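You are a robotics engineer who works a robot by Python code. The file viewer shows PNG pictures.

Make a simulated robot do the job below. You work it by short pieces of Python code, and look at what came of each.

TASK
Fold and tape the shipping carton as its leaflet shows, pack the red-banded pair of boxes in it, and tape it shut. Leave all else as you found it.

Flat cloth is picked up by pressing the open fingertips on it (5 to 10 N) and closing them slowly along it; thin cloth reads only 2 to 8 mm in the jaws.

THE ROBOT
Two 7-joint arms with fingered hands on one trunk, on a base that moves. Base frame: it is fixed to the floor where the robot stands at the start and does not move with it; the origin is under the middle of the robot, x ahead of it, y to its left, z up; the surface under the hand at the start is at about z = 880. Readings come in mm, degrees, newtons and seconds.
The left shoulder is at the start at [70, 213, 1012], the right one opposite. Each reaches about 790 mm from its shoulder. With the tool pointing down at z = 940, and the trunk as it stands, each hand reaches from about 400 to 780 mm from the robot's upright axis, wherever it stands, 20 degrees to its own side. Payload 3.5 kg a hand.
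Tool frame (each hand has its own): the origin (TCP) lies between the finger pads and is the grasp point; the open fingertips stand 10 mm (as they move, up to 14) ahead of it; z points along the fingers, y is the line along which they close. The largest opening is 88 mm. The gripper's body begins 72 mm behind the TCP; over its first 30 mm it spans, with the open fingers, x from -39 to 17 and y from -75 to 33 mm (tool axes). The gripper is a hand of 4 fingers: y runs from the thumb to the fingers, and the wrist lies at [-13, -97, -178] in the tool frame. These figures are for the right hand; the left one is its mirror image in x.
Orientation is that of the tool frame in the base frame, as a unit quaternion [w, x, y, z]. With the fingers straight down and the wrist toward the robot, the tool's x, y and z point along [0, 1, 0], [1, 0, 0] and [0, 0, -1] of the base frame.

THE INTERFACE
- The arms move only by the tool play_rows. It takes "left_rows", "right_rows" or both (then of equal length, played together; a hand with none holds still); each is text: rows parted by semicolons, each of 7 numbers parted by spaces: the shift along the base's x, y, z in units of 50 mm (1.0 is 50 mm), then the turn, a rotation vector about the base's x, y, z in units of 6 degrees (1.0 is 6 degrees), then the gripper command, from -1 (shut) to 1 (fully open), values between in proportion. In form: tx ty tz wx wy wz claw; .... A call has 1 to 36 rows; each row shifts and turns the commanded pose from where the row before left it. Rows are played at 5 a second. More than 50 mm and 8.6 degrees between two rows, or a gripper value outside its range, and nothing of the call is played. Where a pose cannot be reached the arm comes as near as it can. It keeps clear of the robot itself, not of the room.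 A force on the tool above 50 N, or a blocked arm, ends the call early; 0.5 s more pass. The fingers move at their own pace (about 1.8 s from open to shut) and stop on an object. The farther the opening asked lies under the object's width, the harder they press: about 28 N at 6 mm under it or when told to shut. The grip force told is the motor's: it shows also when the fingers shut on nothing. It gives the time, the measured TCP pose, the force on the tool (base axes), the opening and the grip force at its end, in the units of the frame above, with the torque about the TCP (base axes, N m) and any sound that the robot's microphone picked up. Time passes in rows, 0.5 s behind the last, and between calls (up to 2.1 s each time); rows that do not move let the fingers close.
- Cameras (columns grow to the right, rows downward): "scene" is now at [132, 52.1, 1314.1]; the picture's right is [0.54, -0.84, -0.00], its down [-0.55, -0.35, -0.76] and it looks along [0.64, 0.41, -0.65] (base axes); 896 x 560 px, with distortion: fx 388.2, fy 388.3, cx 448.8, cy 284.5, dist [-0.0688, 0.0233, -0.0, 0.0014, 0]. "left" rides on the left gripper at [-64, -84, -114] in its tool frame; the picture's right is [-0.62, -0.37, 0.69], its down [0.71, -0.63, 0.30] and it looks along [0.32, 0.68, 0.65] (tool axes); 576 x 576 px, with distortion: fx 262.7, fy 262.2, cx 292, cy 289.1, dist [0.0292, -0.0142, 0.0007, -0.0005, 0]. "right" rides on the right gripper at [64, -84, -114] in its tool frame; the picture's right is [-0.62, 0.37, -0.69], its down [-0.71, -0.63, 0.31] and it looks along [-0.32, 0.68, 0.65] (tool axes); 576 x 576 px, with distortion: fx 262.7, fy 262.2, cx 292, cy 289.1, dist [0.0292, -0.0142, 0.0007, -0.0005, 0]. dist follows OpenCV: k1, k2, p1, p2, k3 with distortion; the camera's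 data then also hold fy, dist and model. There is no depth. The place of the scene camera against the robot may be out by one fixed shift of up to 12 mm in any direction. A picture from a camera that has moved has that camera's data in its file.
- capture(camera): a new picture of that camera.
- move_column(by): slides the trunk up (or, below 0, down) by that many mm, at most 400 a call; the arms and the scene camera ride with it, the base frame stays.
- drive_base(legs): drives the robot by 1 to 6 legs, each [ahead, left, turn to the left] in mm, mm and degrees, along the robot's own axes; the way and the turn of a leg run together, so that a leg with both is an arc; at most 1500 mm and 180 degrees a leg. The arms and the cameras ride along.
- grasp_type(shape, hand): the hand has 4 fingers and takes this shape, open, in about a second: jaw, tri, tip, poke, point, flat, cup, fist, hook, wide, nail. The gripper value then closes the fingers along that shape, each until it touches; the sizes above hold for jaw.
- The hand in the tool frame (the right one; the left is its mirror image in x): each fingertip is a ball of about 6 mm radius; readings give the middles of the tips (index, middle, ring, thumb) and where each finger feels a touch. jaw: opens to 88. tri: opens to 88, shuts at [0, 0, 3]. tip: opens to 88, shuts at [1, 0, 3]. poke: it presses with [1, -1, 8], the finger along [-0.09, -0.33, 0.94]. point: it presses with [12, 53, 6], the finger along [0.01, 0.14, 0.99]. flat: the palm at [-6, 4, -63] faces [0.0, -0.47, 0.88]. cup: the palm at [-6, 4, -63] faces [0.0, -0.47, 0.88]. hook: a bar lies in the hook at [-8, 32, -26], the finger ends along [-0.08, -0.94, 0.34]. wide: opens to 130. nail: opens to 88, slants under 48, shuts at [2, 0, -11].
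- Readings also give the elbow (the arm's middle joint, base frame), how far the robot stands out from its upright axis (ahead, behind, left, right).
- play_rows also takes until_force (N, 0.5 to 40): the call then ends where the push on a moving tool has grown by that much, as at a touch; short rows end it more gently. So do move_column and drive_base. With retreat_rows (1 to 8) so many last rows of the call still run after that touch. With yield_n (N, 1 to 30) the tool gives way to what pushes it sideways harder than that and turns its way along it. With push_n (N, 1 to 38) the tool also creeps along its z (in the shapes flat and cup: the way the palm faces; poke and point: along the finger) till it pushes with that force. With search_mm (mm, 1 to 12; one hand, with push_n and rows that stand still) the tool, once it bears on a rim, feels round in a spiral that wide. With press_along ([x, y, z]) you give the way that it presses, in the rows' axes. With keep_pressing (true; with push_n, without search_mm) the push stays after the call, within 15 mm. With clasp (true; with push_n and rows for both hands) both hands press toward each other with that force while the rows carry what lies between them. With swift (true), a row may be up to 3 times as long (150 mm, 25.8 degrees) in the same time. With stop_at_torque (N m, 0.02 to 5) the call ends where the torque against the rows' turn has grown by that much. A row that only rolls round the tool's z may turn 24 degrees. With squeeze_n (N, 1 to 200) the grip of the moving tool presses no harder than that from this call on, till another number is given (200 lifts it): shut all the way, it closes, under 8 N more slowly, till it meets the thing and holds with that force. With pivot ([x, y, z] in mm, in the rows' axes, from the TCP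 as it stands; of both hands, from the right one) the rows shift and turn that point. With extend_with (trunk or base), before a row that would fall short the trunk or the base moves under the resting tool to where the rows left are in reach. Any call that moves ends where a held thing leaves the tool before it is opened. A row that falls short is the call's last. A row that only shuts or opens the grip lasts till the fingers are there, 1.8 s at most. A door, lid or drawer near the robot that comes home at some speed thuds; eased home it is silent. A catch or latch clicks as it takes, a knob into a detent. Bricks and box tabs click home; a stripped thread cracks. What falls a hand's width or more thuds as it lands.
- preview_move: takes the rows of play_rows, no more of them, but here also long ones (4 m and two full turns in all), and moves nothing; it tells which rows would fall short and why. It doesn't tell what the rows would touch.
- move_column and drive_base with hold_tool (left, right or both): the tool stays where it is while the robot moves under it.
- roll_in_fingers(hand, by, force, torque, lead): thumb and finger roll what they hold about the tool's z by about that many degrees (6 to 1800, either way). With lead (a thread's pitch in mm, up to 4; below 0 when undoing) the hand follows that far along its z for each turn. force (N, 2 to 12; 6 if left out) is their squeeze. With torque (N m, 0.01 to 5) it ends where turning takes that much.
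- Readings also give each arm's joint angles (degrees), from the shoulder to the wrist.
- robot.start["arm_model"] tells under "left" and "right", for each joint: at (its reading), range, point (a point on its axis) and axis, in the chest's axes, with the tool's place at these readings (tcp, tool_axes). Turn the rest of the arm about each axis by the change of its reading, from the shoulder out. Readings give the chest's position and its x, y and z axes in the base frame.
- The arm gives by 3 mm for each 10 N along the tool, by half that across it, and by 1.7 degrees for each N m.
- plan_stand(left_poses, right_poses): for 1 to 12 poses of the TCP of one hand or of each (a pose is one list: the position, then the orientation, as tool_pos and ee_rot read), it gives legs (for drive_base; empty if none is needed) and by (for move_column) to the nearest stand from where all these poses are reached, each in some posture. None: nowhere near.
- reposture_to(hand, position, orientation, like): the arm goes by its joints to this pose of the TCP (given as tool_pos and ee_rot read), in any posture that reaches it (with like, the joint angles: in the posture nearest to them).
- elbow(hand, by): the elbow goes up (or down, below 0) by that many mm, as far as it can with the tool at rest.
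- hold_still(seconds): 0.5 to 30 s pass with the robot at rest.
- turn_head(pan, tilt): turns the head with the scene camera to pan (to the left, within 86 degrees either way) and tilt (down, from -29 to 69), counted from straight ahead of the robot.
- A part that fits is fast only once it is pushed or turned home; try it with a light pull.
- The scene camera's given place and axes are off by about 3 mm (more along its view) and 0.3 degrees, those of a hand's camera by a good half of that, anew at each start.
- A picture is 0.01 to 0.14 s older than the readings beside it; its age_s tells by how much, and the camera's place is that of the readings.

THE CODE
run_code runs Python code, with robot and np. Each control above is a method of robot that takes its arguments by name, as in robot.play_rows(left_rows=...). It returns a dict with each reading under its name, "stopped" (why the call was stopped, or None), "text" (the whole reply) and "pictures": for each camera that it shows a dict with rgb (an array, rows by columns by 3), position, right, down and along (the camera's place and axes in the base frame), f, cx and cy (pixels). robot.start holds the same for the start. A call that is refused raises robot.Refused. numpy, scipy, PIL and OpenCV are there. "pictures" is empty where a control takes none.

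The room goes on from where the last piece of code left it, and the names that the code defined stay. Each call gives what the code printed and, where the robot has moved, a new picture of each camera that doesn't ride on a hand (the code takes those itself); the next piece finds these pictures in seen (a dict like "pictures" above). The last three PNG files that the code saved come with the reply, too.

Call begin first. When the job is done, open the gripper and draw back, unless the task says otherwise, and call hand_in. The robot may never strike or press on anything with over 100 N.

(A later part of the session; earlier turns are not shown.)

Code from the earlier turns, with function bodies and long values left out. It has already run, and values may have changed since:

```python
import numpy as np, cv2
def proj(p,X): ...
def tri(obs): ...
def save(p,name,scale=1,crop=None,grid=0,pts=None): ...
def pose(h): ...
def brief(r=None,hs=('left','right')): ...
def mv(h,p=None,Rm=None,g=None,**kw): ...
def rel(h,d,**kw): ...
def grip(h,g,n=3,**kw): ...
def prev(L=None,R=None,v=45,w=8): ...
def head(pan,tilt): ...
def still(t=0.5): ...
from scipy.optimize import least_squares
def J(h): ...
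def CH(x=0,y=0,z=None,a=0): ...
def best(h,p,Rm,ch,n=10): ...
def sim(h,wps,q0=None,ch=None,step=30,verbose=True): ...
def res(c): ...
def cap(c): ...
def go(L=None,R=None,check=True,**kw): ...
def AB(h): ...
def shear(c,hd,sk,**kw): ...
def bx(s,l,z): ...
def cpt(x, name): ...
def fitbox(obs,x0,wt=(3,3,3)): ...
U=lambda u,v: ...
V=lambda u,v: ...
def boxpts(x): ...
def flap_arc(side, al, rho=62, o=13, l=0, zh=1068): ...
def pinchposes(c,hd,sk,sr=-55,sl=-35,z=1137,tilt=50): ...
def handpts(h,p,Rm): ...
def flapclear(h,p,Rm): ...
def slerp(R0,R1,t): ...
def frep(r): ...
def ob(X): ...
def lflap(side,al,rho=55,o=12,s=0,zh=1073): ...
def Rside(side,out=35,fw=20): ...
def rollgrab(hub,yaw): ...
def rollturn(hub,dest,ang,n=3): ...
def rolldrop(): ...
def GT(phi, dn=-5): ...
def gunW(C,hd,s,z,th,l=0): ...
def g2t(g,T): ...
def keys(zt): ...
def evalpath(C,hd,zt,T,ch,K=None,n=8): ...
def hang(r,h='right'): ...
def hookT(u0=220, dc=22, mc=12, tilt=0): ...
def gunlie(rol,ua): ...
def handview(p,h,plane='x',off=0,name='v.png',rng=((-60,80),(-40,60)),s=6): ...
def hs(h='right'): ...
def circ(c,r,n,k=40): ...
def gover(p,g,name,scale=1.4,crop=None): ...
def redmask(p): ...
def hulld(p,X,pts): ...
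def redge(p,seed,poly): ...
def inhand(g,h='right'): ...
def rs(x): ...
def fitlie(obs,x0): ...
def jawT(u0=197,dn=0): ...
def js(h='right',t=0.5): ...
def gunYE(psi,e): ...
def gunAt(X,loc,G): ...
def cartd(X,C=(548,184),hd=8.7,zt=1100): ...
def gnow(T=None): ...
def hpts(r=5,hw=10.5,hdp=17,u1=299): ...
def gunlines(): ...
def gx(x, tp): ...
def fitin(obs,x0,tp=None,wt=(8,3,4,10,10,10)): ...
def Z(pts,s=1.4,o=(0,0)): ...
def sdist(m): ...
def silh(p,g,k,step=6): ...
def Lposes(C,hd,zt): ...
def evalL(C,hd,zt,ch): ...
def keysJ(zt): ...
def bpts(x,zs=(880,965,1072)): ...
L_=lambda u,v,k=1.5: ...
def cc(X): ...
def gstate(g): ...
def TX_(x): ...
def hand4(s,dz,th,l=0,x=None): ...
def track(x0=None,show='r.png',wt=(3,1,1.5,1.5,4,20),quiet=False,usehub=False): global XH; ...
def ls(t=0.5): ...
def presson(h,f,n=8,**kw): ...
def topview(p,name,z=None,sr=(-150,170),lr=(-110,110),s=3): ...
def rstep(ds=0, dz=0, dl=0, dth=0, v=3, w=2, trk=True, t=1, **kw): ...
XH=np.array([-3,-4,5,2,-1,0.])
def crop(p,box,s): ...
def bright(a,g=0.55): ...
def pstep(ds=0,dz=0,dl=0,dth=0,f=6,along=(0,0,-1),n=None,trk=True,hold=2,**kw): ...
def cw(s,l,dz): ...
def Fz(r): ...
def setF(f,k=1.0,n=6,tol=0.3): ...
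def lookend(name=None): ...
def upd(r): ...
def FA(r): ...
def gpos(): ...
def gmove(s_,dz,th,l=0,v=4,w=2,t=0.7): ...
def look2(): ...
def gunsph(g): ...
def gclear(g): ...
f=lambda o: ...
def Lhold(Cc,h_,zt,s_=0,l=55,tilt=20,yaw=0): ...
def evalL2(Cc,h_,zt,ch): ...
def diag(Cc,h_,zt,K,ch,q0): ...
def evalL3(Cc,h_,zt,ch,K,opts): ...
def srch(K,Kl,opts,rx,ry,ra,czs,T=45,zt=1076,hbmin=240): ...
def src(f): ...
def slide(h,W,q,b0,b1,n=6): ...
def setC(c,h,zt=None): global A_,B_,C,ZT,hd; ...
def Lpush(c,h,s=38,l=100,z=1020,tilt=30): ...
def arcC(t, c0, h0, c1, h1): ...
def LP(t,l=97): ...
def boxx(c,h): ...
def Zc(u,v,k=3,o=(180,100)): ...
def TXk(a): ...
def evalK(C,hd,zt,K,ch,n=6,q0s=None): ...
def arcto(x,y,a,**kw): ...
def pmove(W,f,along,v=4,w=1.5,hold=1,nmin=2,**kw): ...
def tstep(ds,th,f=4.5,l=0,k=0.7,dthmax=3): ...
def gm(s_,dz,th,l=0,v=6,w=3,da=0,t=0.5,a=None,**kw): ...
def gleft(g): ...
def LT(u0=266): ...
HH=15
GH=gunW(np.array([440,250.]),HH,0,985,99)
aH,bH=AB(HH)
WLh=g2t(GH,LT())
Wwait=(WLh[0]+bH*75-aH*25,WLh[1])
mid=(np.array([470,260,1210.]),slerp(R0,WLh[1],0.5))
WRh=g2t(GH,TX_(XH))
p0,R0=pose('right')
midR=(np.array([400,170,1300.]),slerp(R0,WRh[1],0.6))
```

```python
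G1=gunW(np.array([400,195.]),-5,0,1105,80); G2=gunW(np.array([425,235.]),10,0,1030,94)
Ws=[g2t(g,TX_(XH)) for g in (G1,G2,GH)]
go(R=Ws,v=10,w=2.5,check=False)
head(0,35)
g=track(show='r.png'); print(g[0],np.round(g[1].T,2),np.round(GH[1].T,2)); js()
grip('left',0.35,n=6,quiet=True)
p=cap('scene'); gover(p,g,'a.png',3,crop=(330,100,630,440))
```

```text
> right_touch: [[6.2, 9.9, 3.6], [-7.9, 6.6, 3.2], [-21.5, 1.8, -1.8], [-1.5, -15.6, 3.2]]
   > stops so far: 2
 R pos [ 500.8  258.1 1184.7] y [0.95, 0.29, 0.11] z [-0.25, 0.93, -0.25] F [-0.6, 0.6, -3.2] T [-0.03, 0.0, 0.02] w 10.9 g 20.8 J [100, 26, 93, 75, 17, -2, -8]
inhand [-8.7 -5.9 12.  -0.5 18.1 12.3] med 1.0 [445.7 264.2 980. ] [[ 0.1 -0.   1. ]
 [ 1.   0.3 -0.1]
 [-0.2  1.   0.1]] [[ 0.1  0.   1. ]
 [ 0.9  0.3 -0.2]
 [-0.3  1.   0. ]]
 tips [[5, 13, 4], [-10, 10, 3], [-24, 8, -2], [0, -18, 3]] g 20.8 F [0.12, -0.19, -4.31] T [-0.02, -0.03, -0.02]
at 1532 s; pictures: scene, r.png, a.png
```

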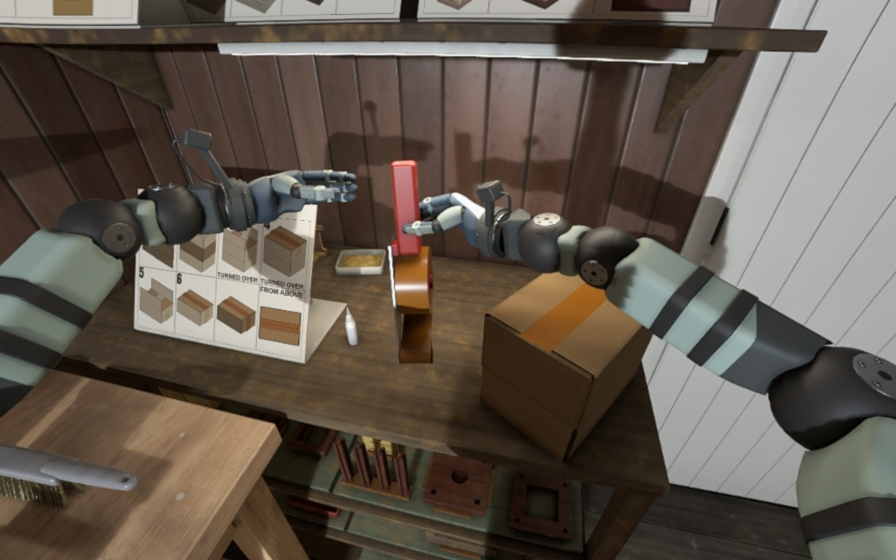

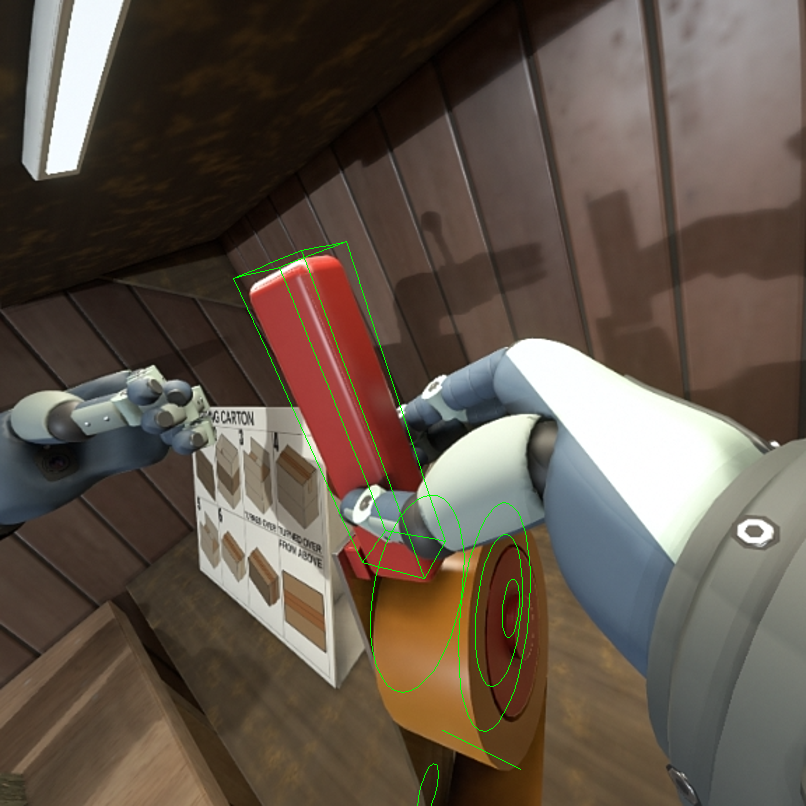

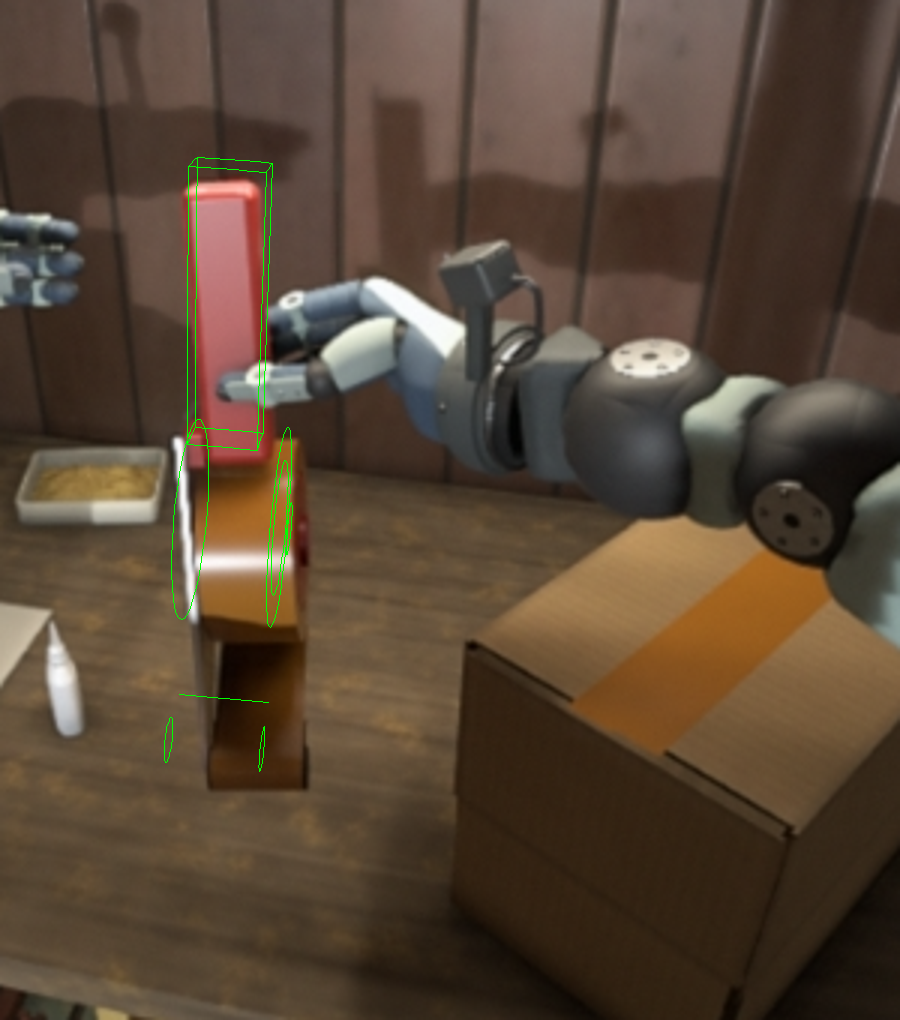

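```python
x=np.array([-13,-5,9,0,11,13.])
for i in range(3): g=track(x0=x,show='r.png',wt=(5,2,3,2,4,20)); x=XH.copy(); print()
p=cap('scene'); gover(p,g,'a.png',3,crop=(330,100,630,440))
pl=cap('left'); gover(pl,g,'b.png',1.5)
```

```text
inhand [-9.4 -4.9 12.9  0.5 17.8 11.3] med 0.9 
inhand [-9.3 -4.6 13.4  0.2 17.7 11.4] med 0.8 
inhand [-9.2 -4.5 13.5  0.1 17.7 11.5] med 0.8
at 1532 s; pictures: r.png, a.png, b.png
```

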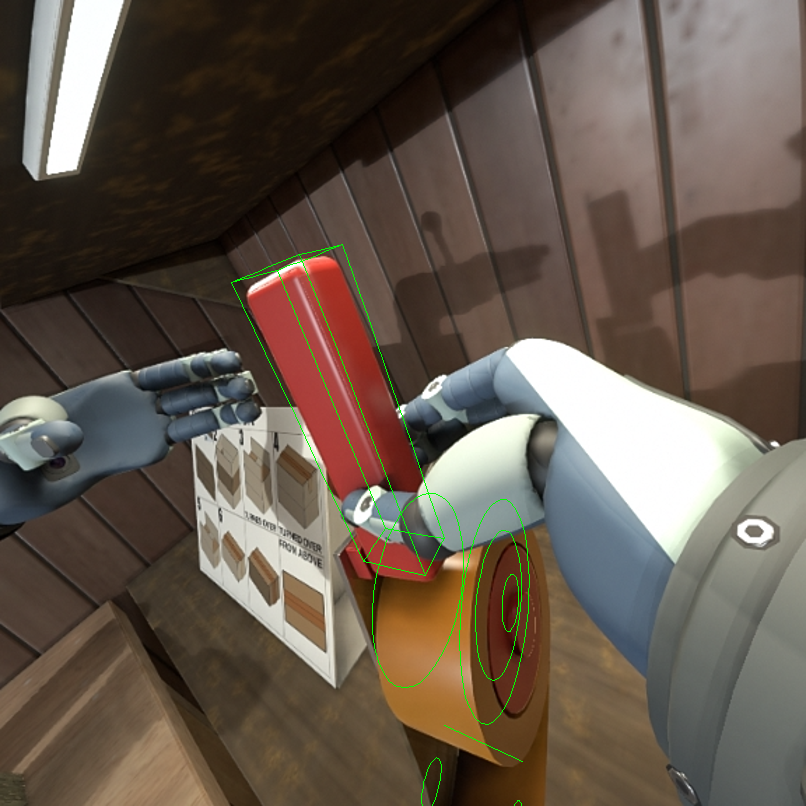

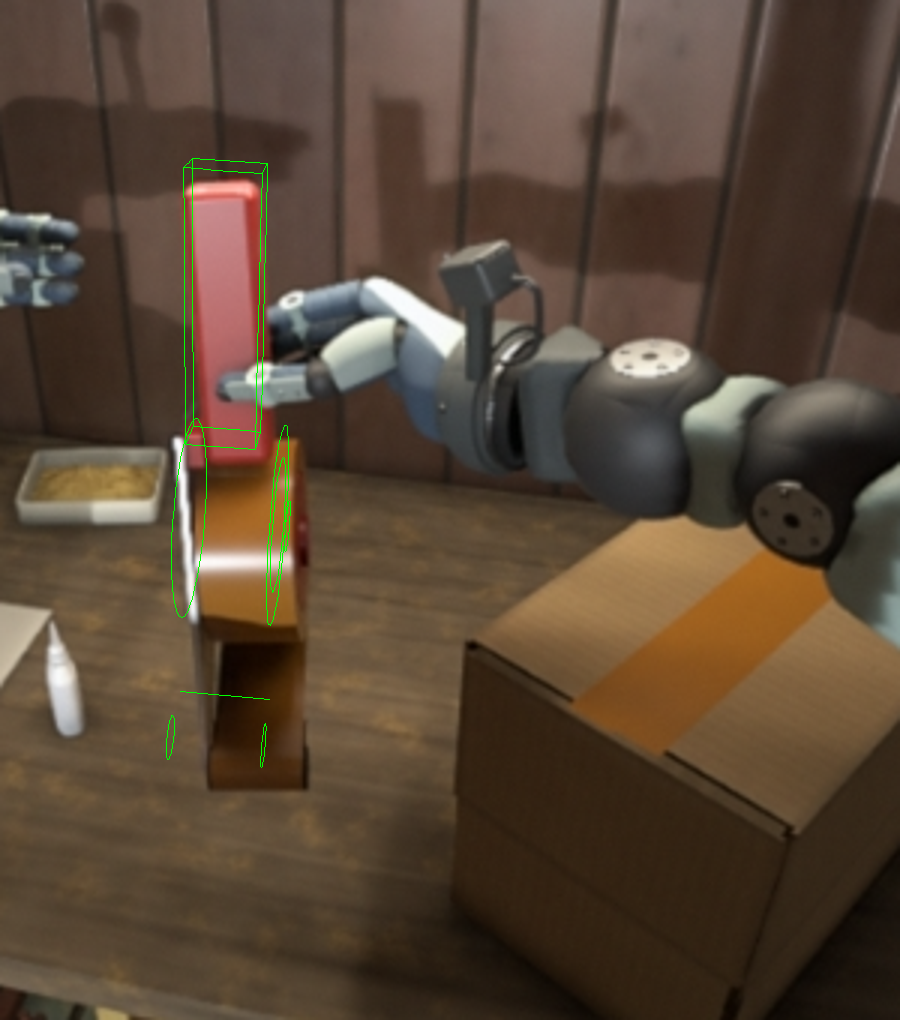

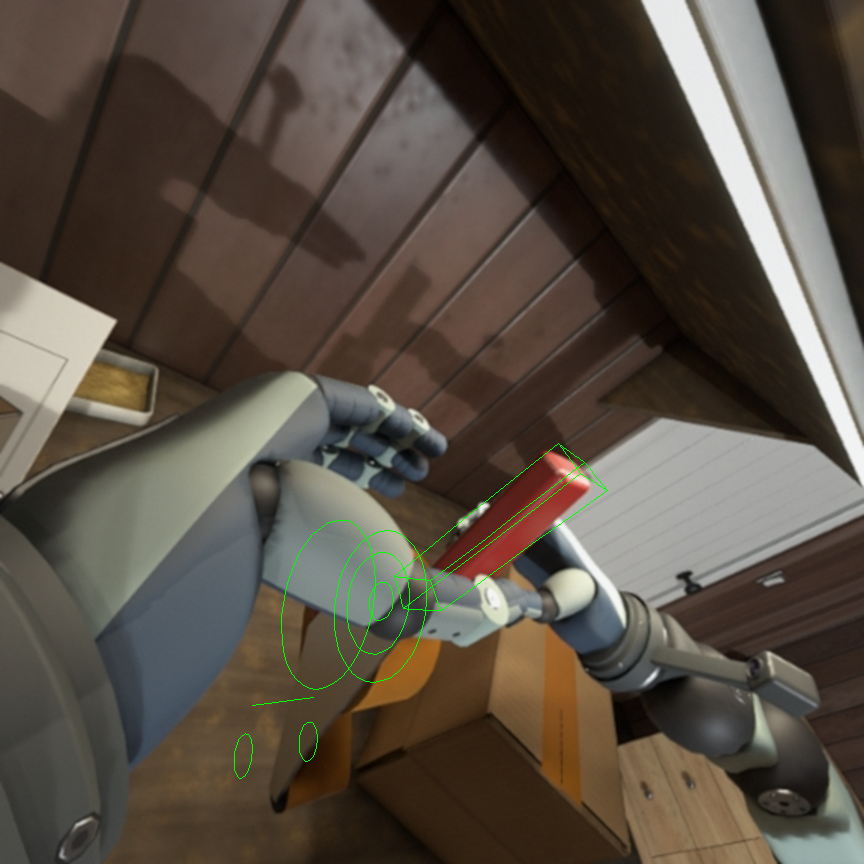

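```python
pr=cap('right'); S=lambda u,v:Zc(u,v,3,(330,100))
def fitg(ob,x0,tp,wt=(15,4,10,4,15,15)):
    def res(x):
        g=gx(x[:6],tp)
        return np.r_[np.concatenate([proj(p_,g[0]+g[1]@np.array([x[6] if a[0] is None else a[0],a[1],a[2]]))-np.array(uv) for p_,a,uv in ob]),(x[:6]-x0)/np.array(wt),(x[6]-297)/5]
    o=least_squares(res,np.r_[x0,297],loss='soft_l1',f_scale=2); print(np.round(o.x,1),np.round(o.fun[:-7]).astype(int).tolist()); return o.x[:6]
ob_=[(p,(0,0,25),S(209,768)),(p,(0,0,-25),S(305,769)),(p,(None,27.5,0),S(222,188)),(pl,(0,0,30),L_(279,802)),(pl,(None,27.5,0),L_(568,467)),(pr,(105,57.6,-33),L_(514,616,1.4)),(pr,(None,27.5,0),L_(292,270,1.4))]
xh=fitg(ob_,np.array([-10,-5,10,0,12,12.]),pose('right')); XH[:]=xh
g=gx(XH,pose('right')); gover(p,g,'a.png',3,crop=(330,100,630,440)); gover(pr,g,'r.png'); print(g[0],np.round(g[1].T,3))
```

```text
[ -7.5 -10.2  10.2  16.5  15.7  14.9 294.7] [0, 1, -1, -4, 0, -6, -1, 1, 3, -1, 1, 0, 0, 3]
[434.  235.1 985.2] [[ 0.2  0.1  1. ]
 [ 0.8  0.5 -0.2]
 [-0.5  0.9  0. ]]
at 1532 s; pictures: a.png, r.png
```

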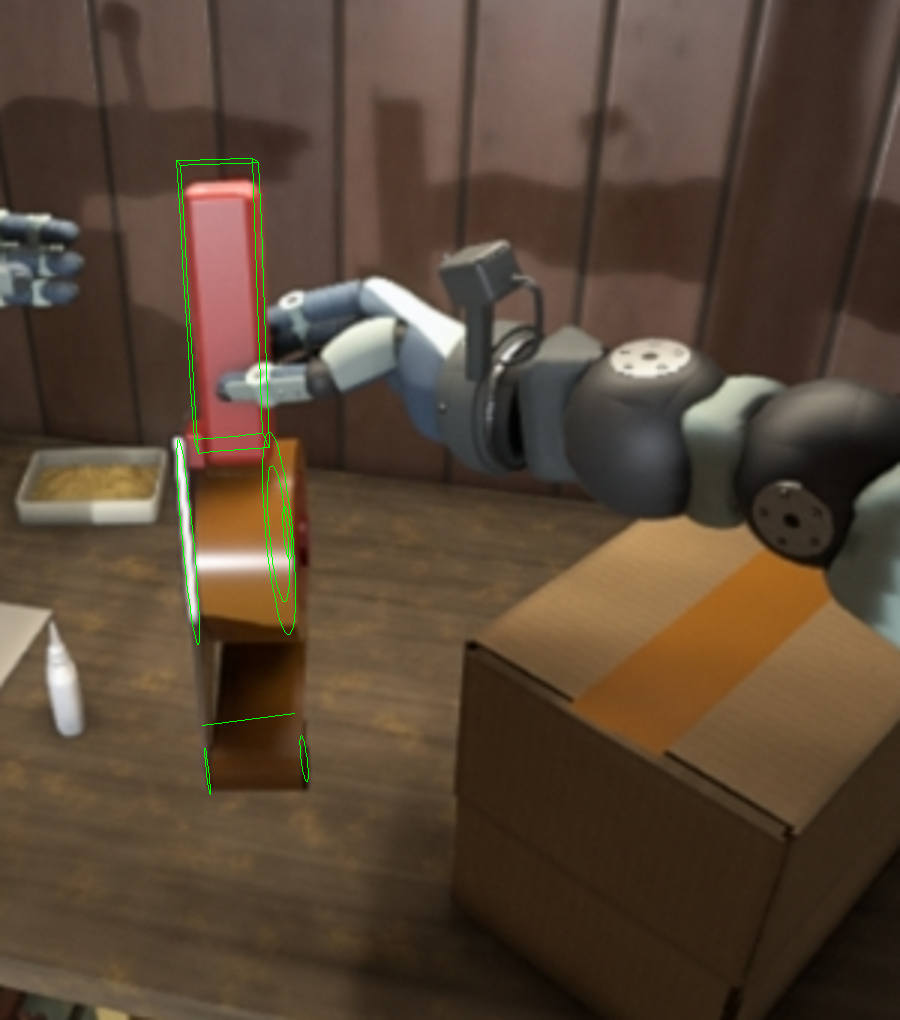

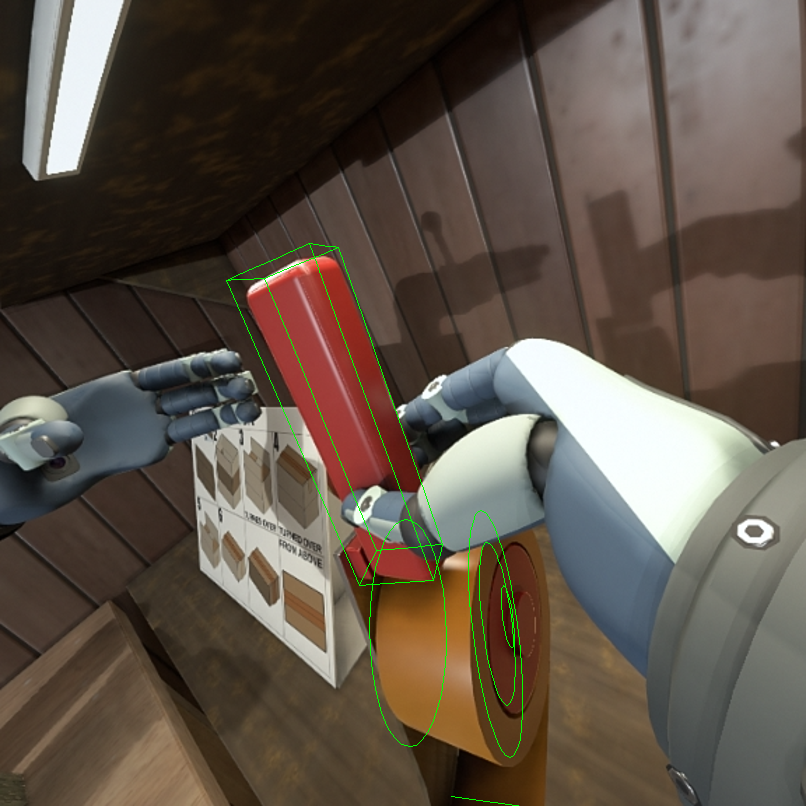

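```python
xh=fitg(ob_,np.array([-10,-5,10,0,12,12.]),pose('right'),wt=(15,2,10,0.5,15,15)); XH[:]=xh
g=gx(XH,pose('right')); gover(p,g,'a.png',3,crop=(330,100,630,440)); gover(pr,g,'r.png'); print(g[0],np.round(g[1].T,3))
WLh=g2t(g,LT(270)); WLh=(WLh[0]+WLh[1][:,2]*2,WLh[1])
print(WLh[0],pose('left')[0]); prev(L=[(WLh[0]-WLh[1][:,2]*45,WLh[1]),WLh])
```

```text
[  3.7  -8.3   7.7   3.6  13.2  18.4 283.4] [-4, -5, -4, -5, -1, -6, 0, -1, 1, -2, 6, 4, 0, 3]
[426.6 237.8 999. ] [[ 0.2  0.1  1. ]
 [ 0.9  0.3 -0.2]
 [-0.3  0.9 -0. ]]
[ 505.6  267.  1257.1] [ 459.4  336.7 1244.8]
every row is in reach
left fingertips at the last pose, as now bent (base frame): [[541.0, 275.0, 1254.0], [537.0, 273.0, 1241.0], [534.0, 276.0, 1227.0], [472.0, 254.0, 1264.0]]
at 1532 s; pictures: scene, a.png, r.png
```

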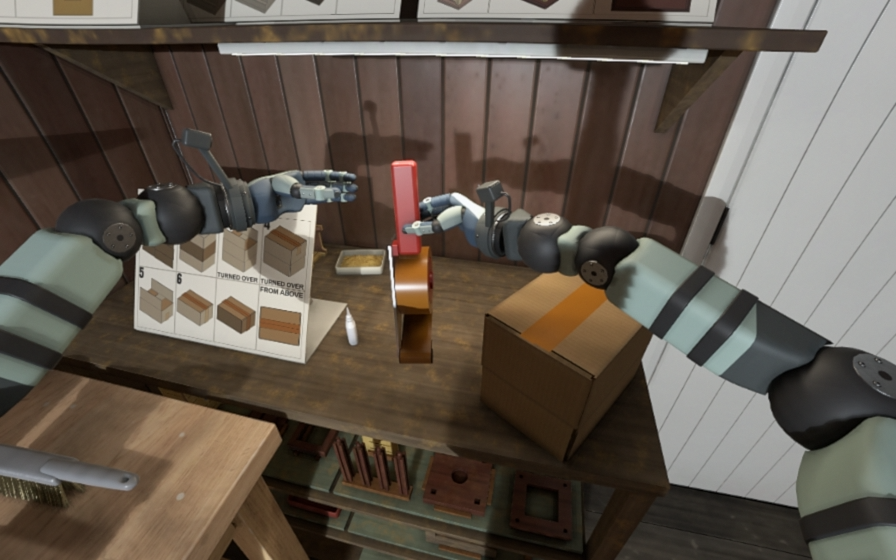

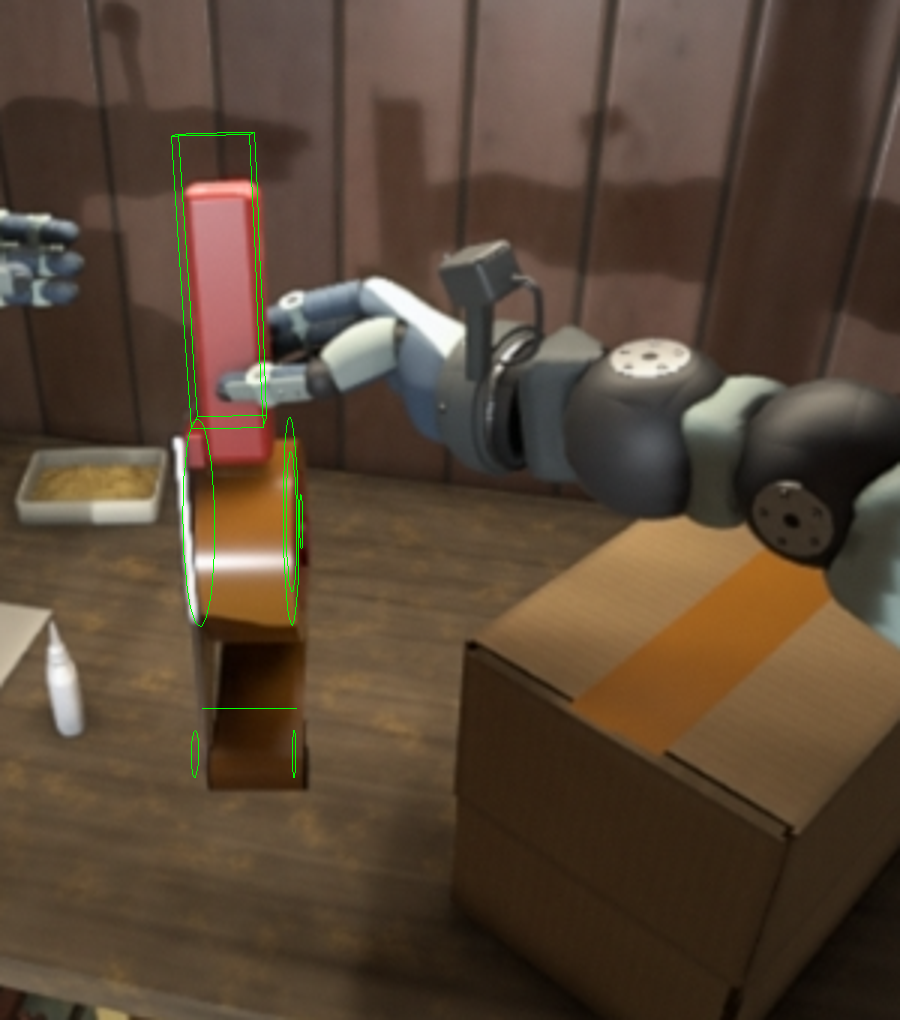

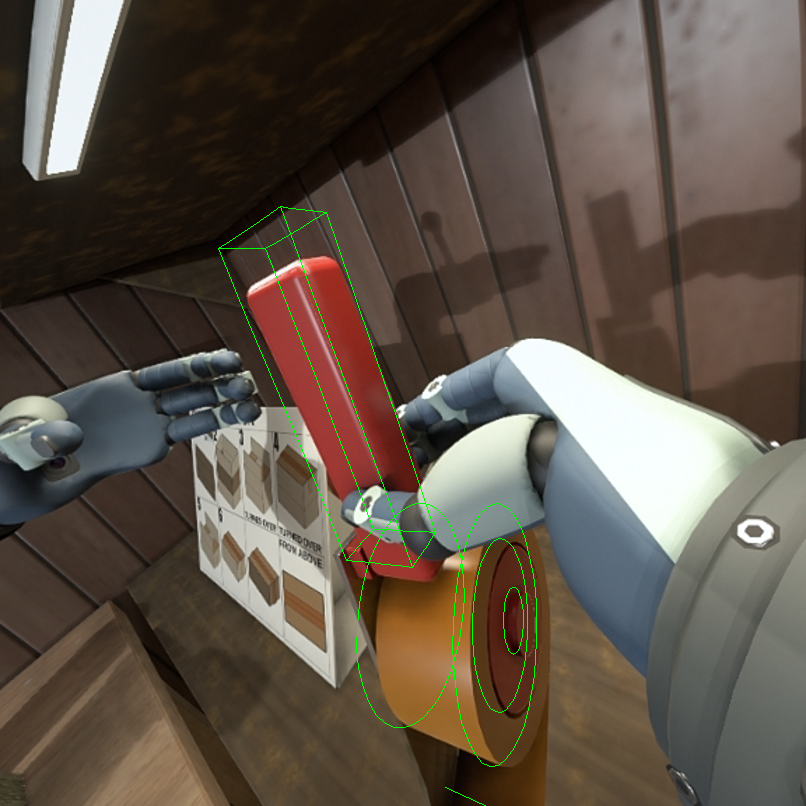

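```python
Xt=tri([(pl,L_(568,467)),(pr,L_(292,270,1.4))]); print(Xt)
Xt2=tri([(p,S(222,188)),(pl,L_(568,467))]); print(Xt2)
Xr=tri([(p,S(203,770)),(pl,L_(279,802))]); print(Xr)
Xt=np.array(Xt[0] if isinstance(Xt,tuple) else Xt)
Rl=WLh[1]; pL=Xt-g[1][:,0]*26+Rl[:,2]*1
go(L=[(pL-Rl[:,2]*45,Rl),(pL,Rl)],v=8,w=3,until_force=3)
p=cap('scene'); save(p,'a.png',5,crop=(330,130,530,290)); pr=cap('right'); save(pr,'r.png',1.4); pl=cap('left'); save(pl,'b.png',1.4)
```

```text
(array([ 507.3,  269. , 1269.7]), [1.8, 1.8])
(array([ 507.2,  268.1, 1265.2]), [2.5, 2.5])
(array([419.6, 259.8, 986. ]), [0.7, 0.7])
   > right_touch: [[5.1, 10.1, 4.6], [-9.5, 6.0, 3.1], [-22.0, 2.4, -1.9], [-1.4, -14.5, 2.7]]
   > stops so far: 2
 L pos [ 503.2  267.2 1244.2] y [0.93, 0.3, -0.21] z [0.31, -0.95, 0.02] F [-0.1, 0.2, 0.1] T [0.01, -0.04, 0.01] w 57.8 g 0.1 J [99, 38, 105, 70, 29, -20, 7]
at 1536 s; pictures: scene, a.png, r.png, b.png
```

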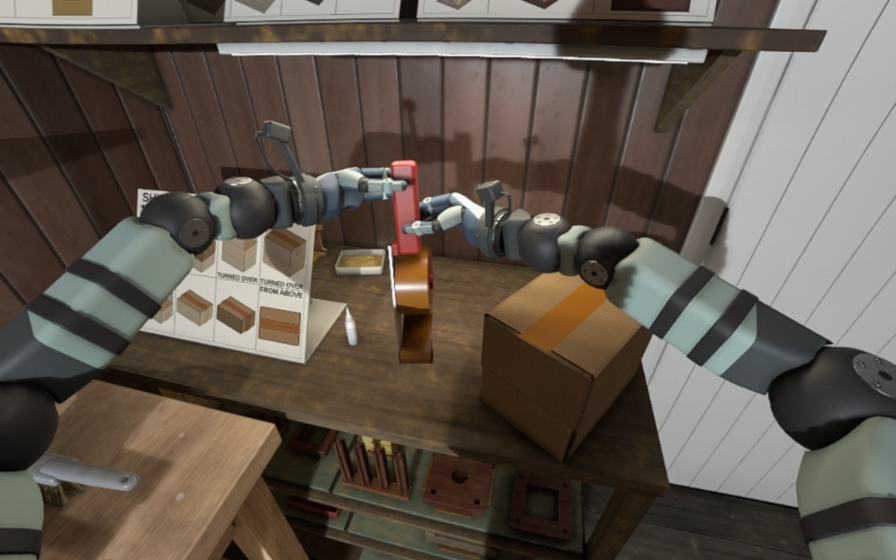

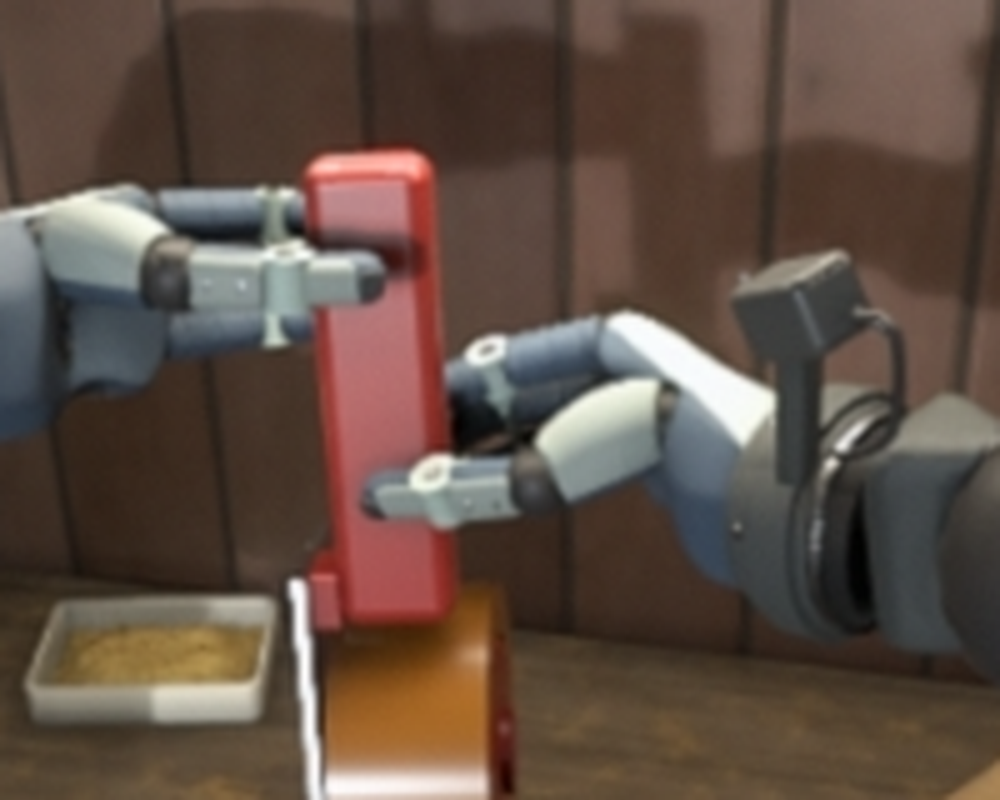

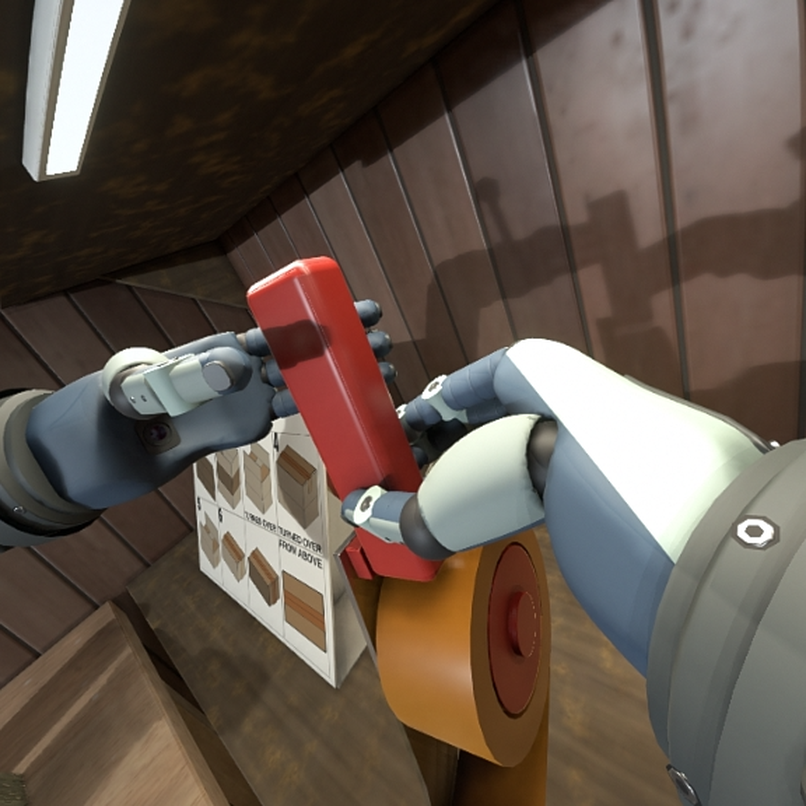

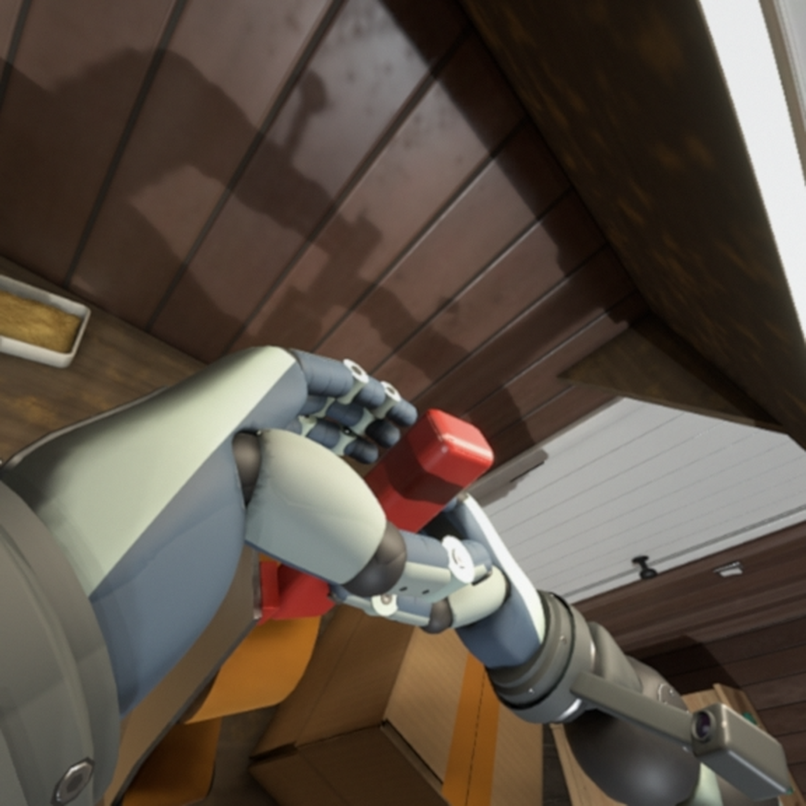

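```python
for gv in (0,-0.3,-0.6): grip('left',gv,n=3,quiet=True,squeeze_n=20)
grip('left',-1,n=5,quiet=True,squeeze_n=20)
r=js('left'); print(r.get('left_touch'),r['left_width']); js('right')
p=cap('scene'); save(p,'a.png',5,crop=(330,130,530,290))
```

```text
tips [[-5, 13, 2], [10, 16, 3], [23, 17, 0], [1, -14, 2]] g 20.0 F [2.12, 0.66, 1.08] T [0.05, -0.12, 0.0]
[[-5.1, 10.9, 3.1], [10.5, 11.5, 3.7], [22.9, 13.5, -0.9], [0.4, -10.8, 1.9]] 17.8
 tips [[6, 12, 4], [-9, 10, 3], [-23, 6, -2], [1, -18, 2]] g 21.0 F [-2.36, -0.7, -5.76] T [0.0, 0.02, 0.0]
at 1543 s; pictures: scene, a.png
```

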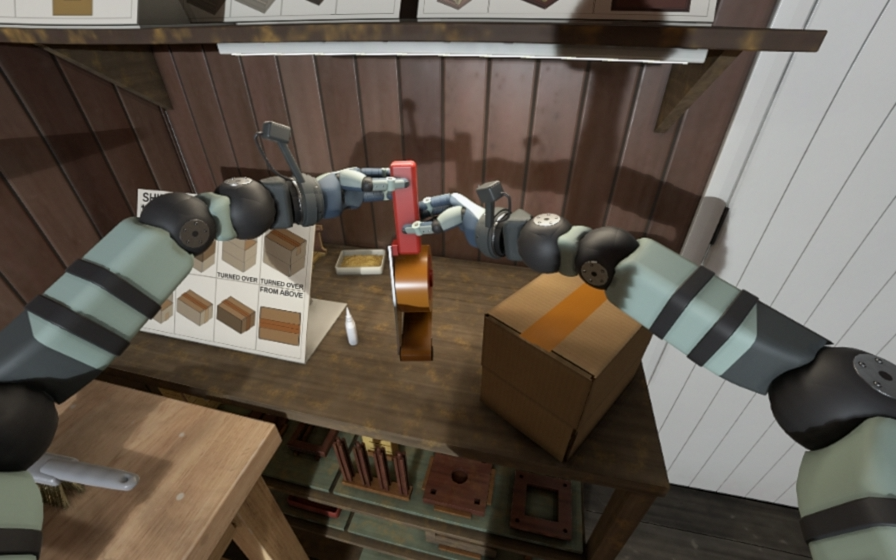

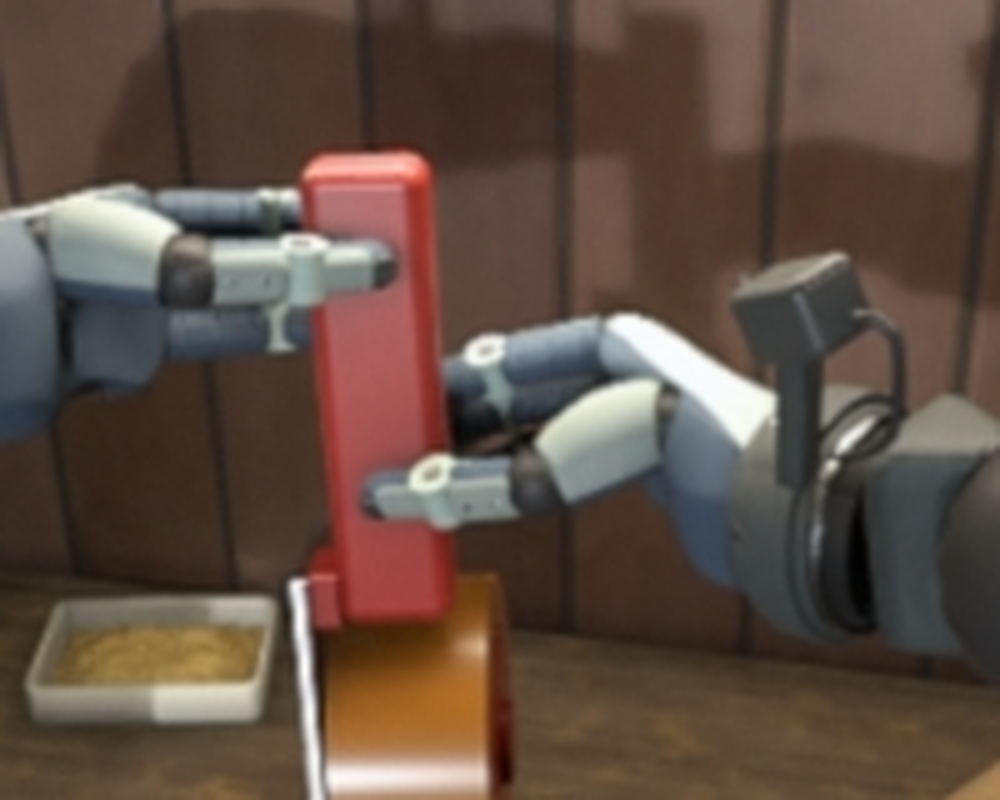

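```python
grip('right',0.25,n=6,quiet=True); r=js('left',1.0); print(r.get('right_touch'))
p=cap('scene'); save(p,'a.png',4,crop=(330,130,530,380)); pr=cap('right'); pl=cap('left'); save(pl,'b.png',1.4)
x=np.array([-8,-4,10,0,13,13.]); g=track(x0=x,show='r.png',wt=(5,5,5,2,4,20)); print(g[0],np.round(g[1].T,3))
```

```text
tips [[-6, 14, 4], [9, 16, 3], [24, 17, 0], [1, -14, 2]] g 20.4 F [0.04, -0.2, 0.2] T [0.0, -0.04, -0.03]
None
inhand [-9.5 -4.8 13.7  0.3 17.8  8.7] med 1.2 [457.9 267.1 976.5] [[ 0.1 -0.   1. ]
 [ 1.   0.3 -0. ]
 [-0.3  1.   0.1]]
at 1547 s; pictures: scene, a.png, b.png, r.png
```

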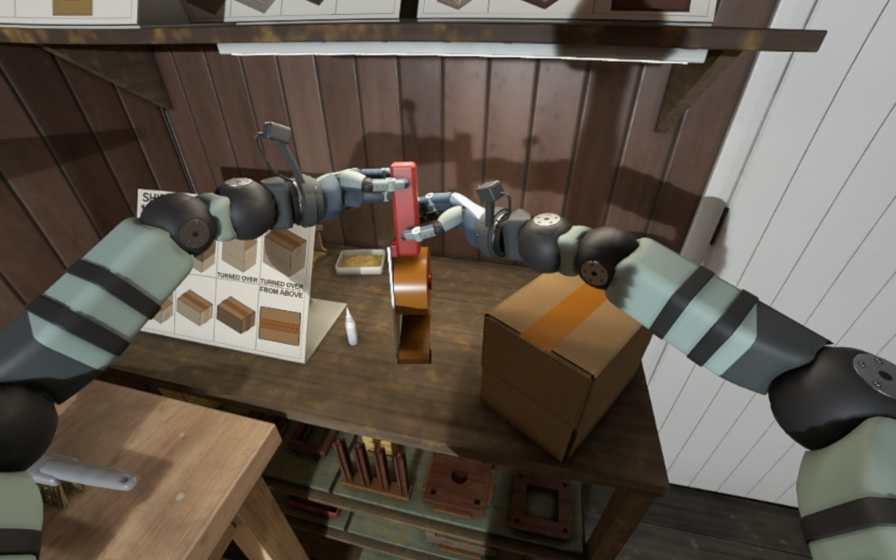

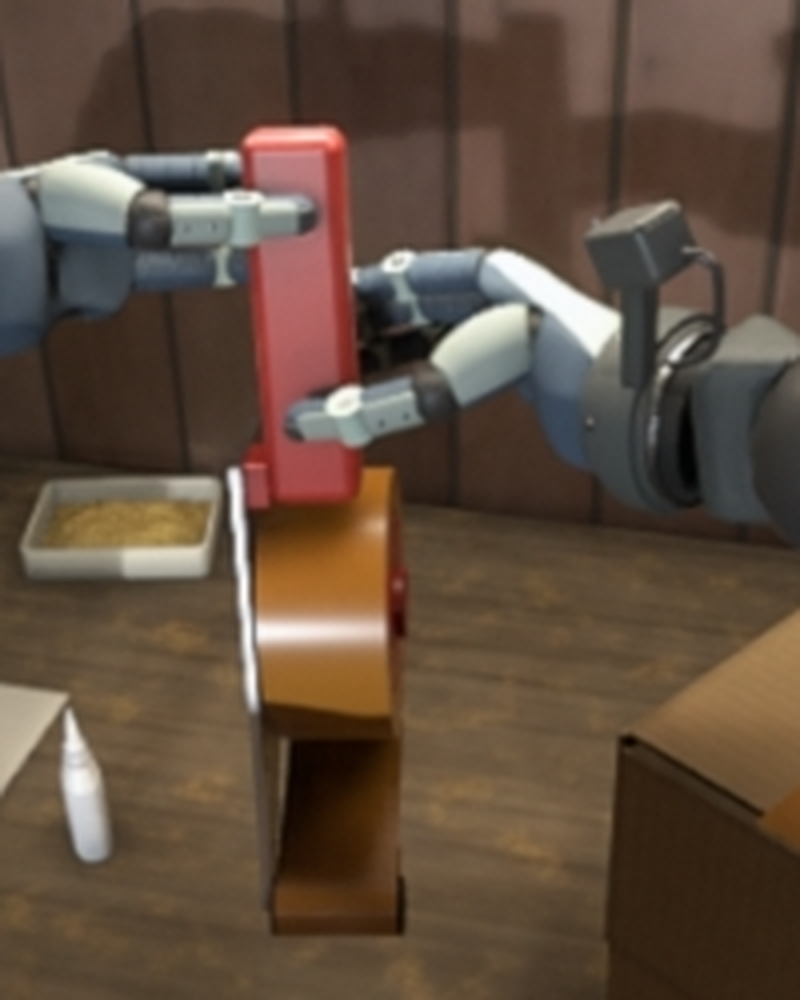

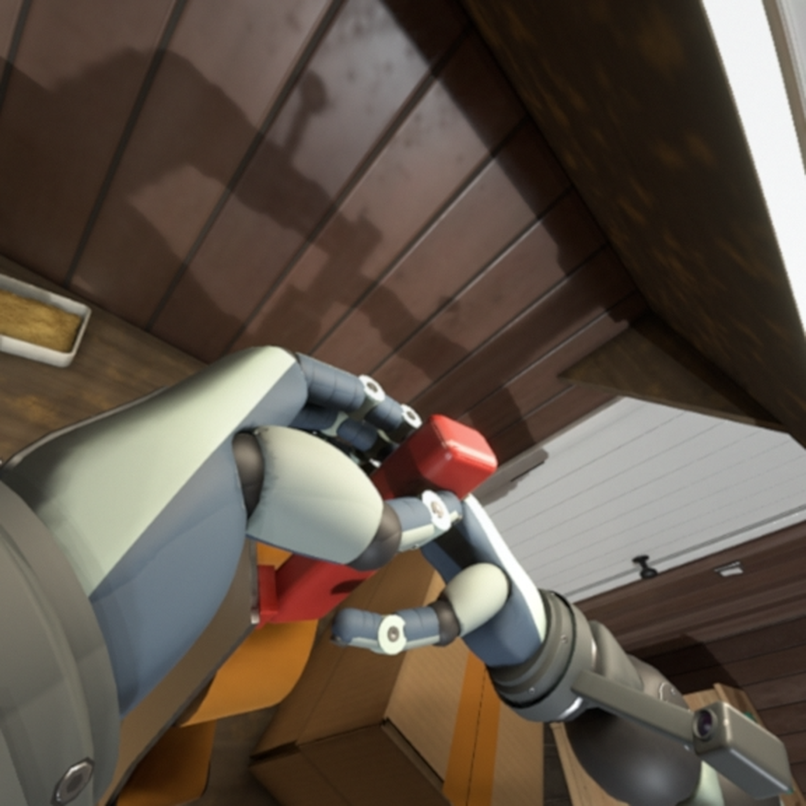

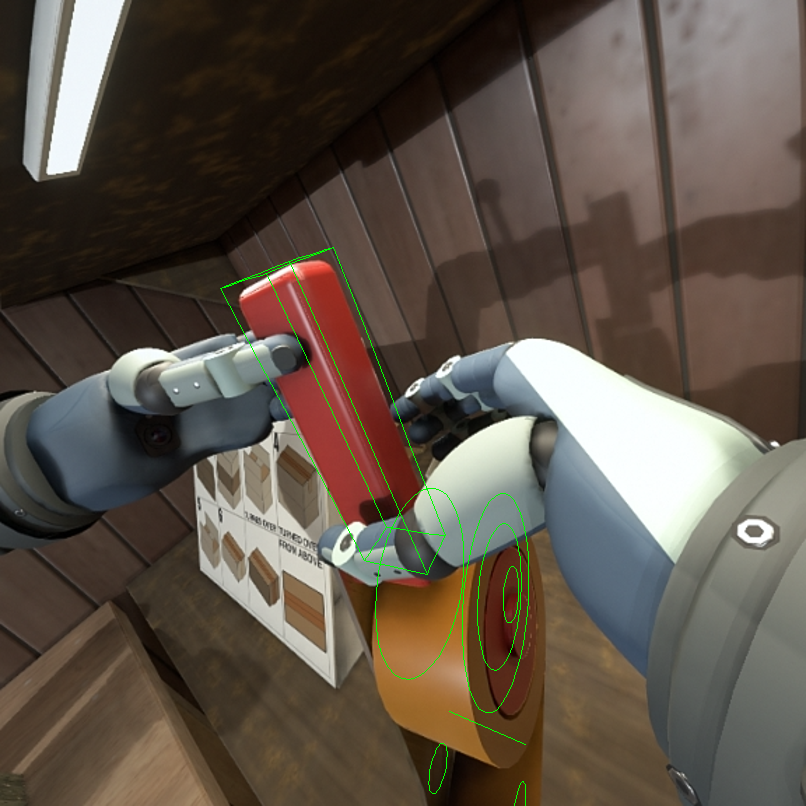

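```python
r=still(1.0); print(r['text'])
```

```text
time_s: 1548.2
left_tool_pos: [500.8, 266.4, 1244.3]
left_ee_rot: [0.531, 0.349, 0.607, -0.477]
left_contact_force: [0.6, 0.1, -0.2]
left_mean force: [-0.39, -0.09, 0.15]
left_wrist_torque: [0.04, -0.04, 0.03]
left_width: 17.0
left_grasp_force: 20.4
left_shape: jaw
left_fingertips: [[-3.9, 14.5, 3.2], [8.3, 15.0, 2.4], [22.8, 15.9, 0.2], [0.7, -14.0, 2.4]]
left_touch: [[-3.9, 11.4, 3.4], [9.7, 11.8, 3.2], [23.4, 11.7, 0.1], [-1.2, -11.3, 2.1]]
left_joint angles: [99.0, 37.8, 105.2, 70.1, 28.6, -20.3, 7.4]
left_elbow: [72.4, 444.8, 1178.2]
right_tool_pos: [500.9, 257.7, 1185.1]
right_ee_rot: [-0.464, 0.444, 0.655, 0.4]
right_contact_force: [0.0, -0.5, -0.2]
right_mean force: [-0.06, 0.03, -0.36]
right_wrist_torque: [0.03, -0.01, -0.02]
right_width: 54.9
right_grasp_force: 0.0
right_shape: jaw
right_fingertips: [[6.0, 34.1, 4.2], [-8.7, 32.8, 3.4], [-23.9, 33.2, -0.1], [0.5, -33.9, 2.0]]
right_joint angles: [100.1, 26.0, 92.7, 75.3, 16.6, -1.6, -7.5]
right_elbow: [311.6, -200.5, 1179.0]
trunk travel left (down, up): [-694.0, 146.0]
robot x, y, heading: [-111.3, -6.9, 18.2]
stands out: [722.0, 265.0, 443.0, 383.0]
chest position: [-106.4, -4.2, 1130.9]
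chest axes: [[0.9495, 0.3137, -0.0048], [-0.3137, 0.9495, -0.0005], [0.0044, 0.002, 1.0]]
head pan, tilt: [0.0, 35.0]
stops so far: 2
at 1548 s; pictures: scene
```

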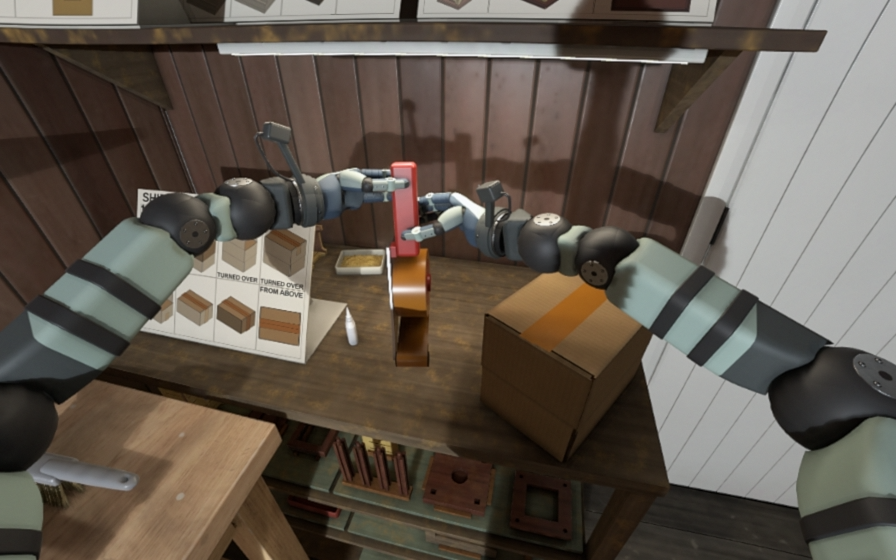

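```python
pl_,Rl_=pose('left'); hg=np.degrees(np.arctan2(Rl_[1,1],Rl_[0,1])); print(hg)
Gq=gunW(np.zeros(2),hg,0,0,100)[1]; gq=gunAt(pl_+Rl_[:,2]*1,(270,27.5,0),Gq)
p=cap('scene'); gover(p,gq,'a.png',4,crop=(330,130,530,380))
W=g2t(gq,TX_([0,-1,1,0,0,6.]))
mv('right',*W,v=5,w=3,check=False,until_force=3)
p=cap('scene'); save(p,'b.png',5,crop=(330,130,530,290)); g=track(x0=np.array([0,-1,1,0,0,6.]),show='r.png')
```

```text
17.934249388529548
   > left_touch: [[-3.7, 10.8, 2.9], [10.3, 11.9, 3.3], [23.9, 11.8, -0.3], [0.2, -10.7, 1.9]]
   > stops so far: 2
 R pos [ 490.7  263.3 1173.5] y [0.95, 0.3, -0.07] z [-0.3, 0.95, -0.0] F [0.2, -0.5, 0.1] T [0.0, 0.01, 0.02] w 54.9 g 0.0 J [92, 27, 98, 78, 12, -1, 2]
inhand [ 0.  -0.9  0.6  0.9 -0.2  6.9] med 0.7
at 1550 s; pictures: scene, a.png, b.png, r.png
```

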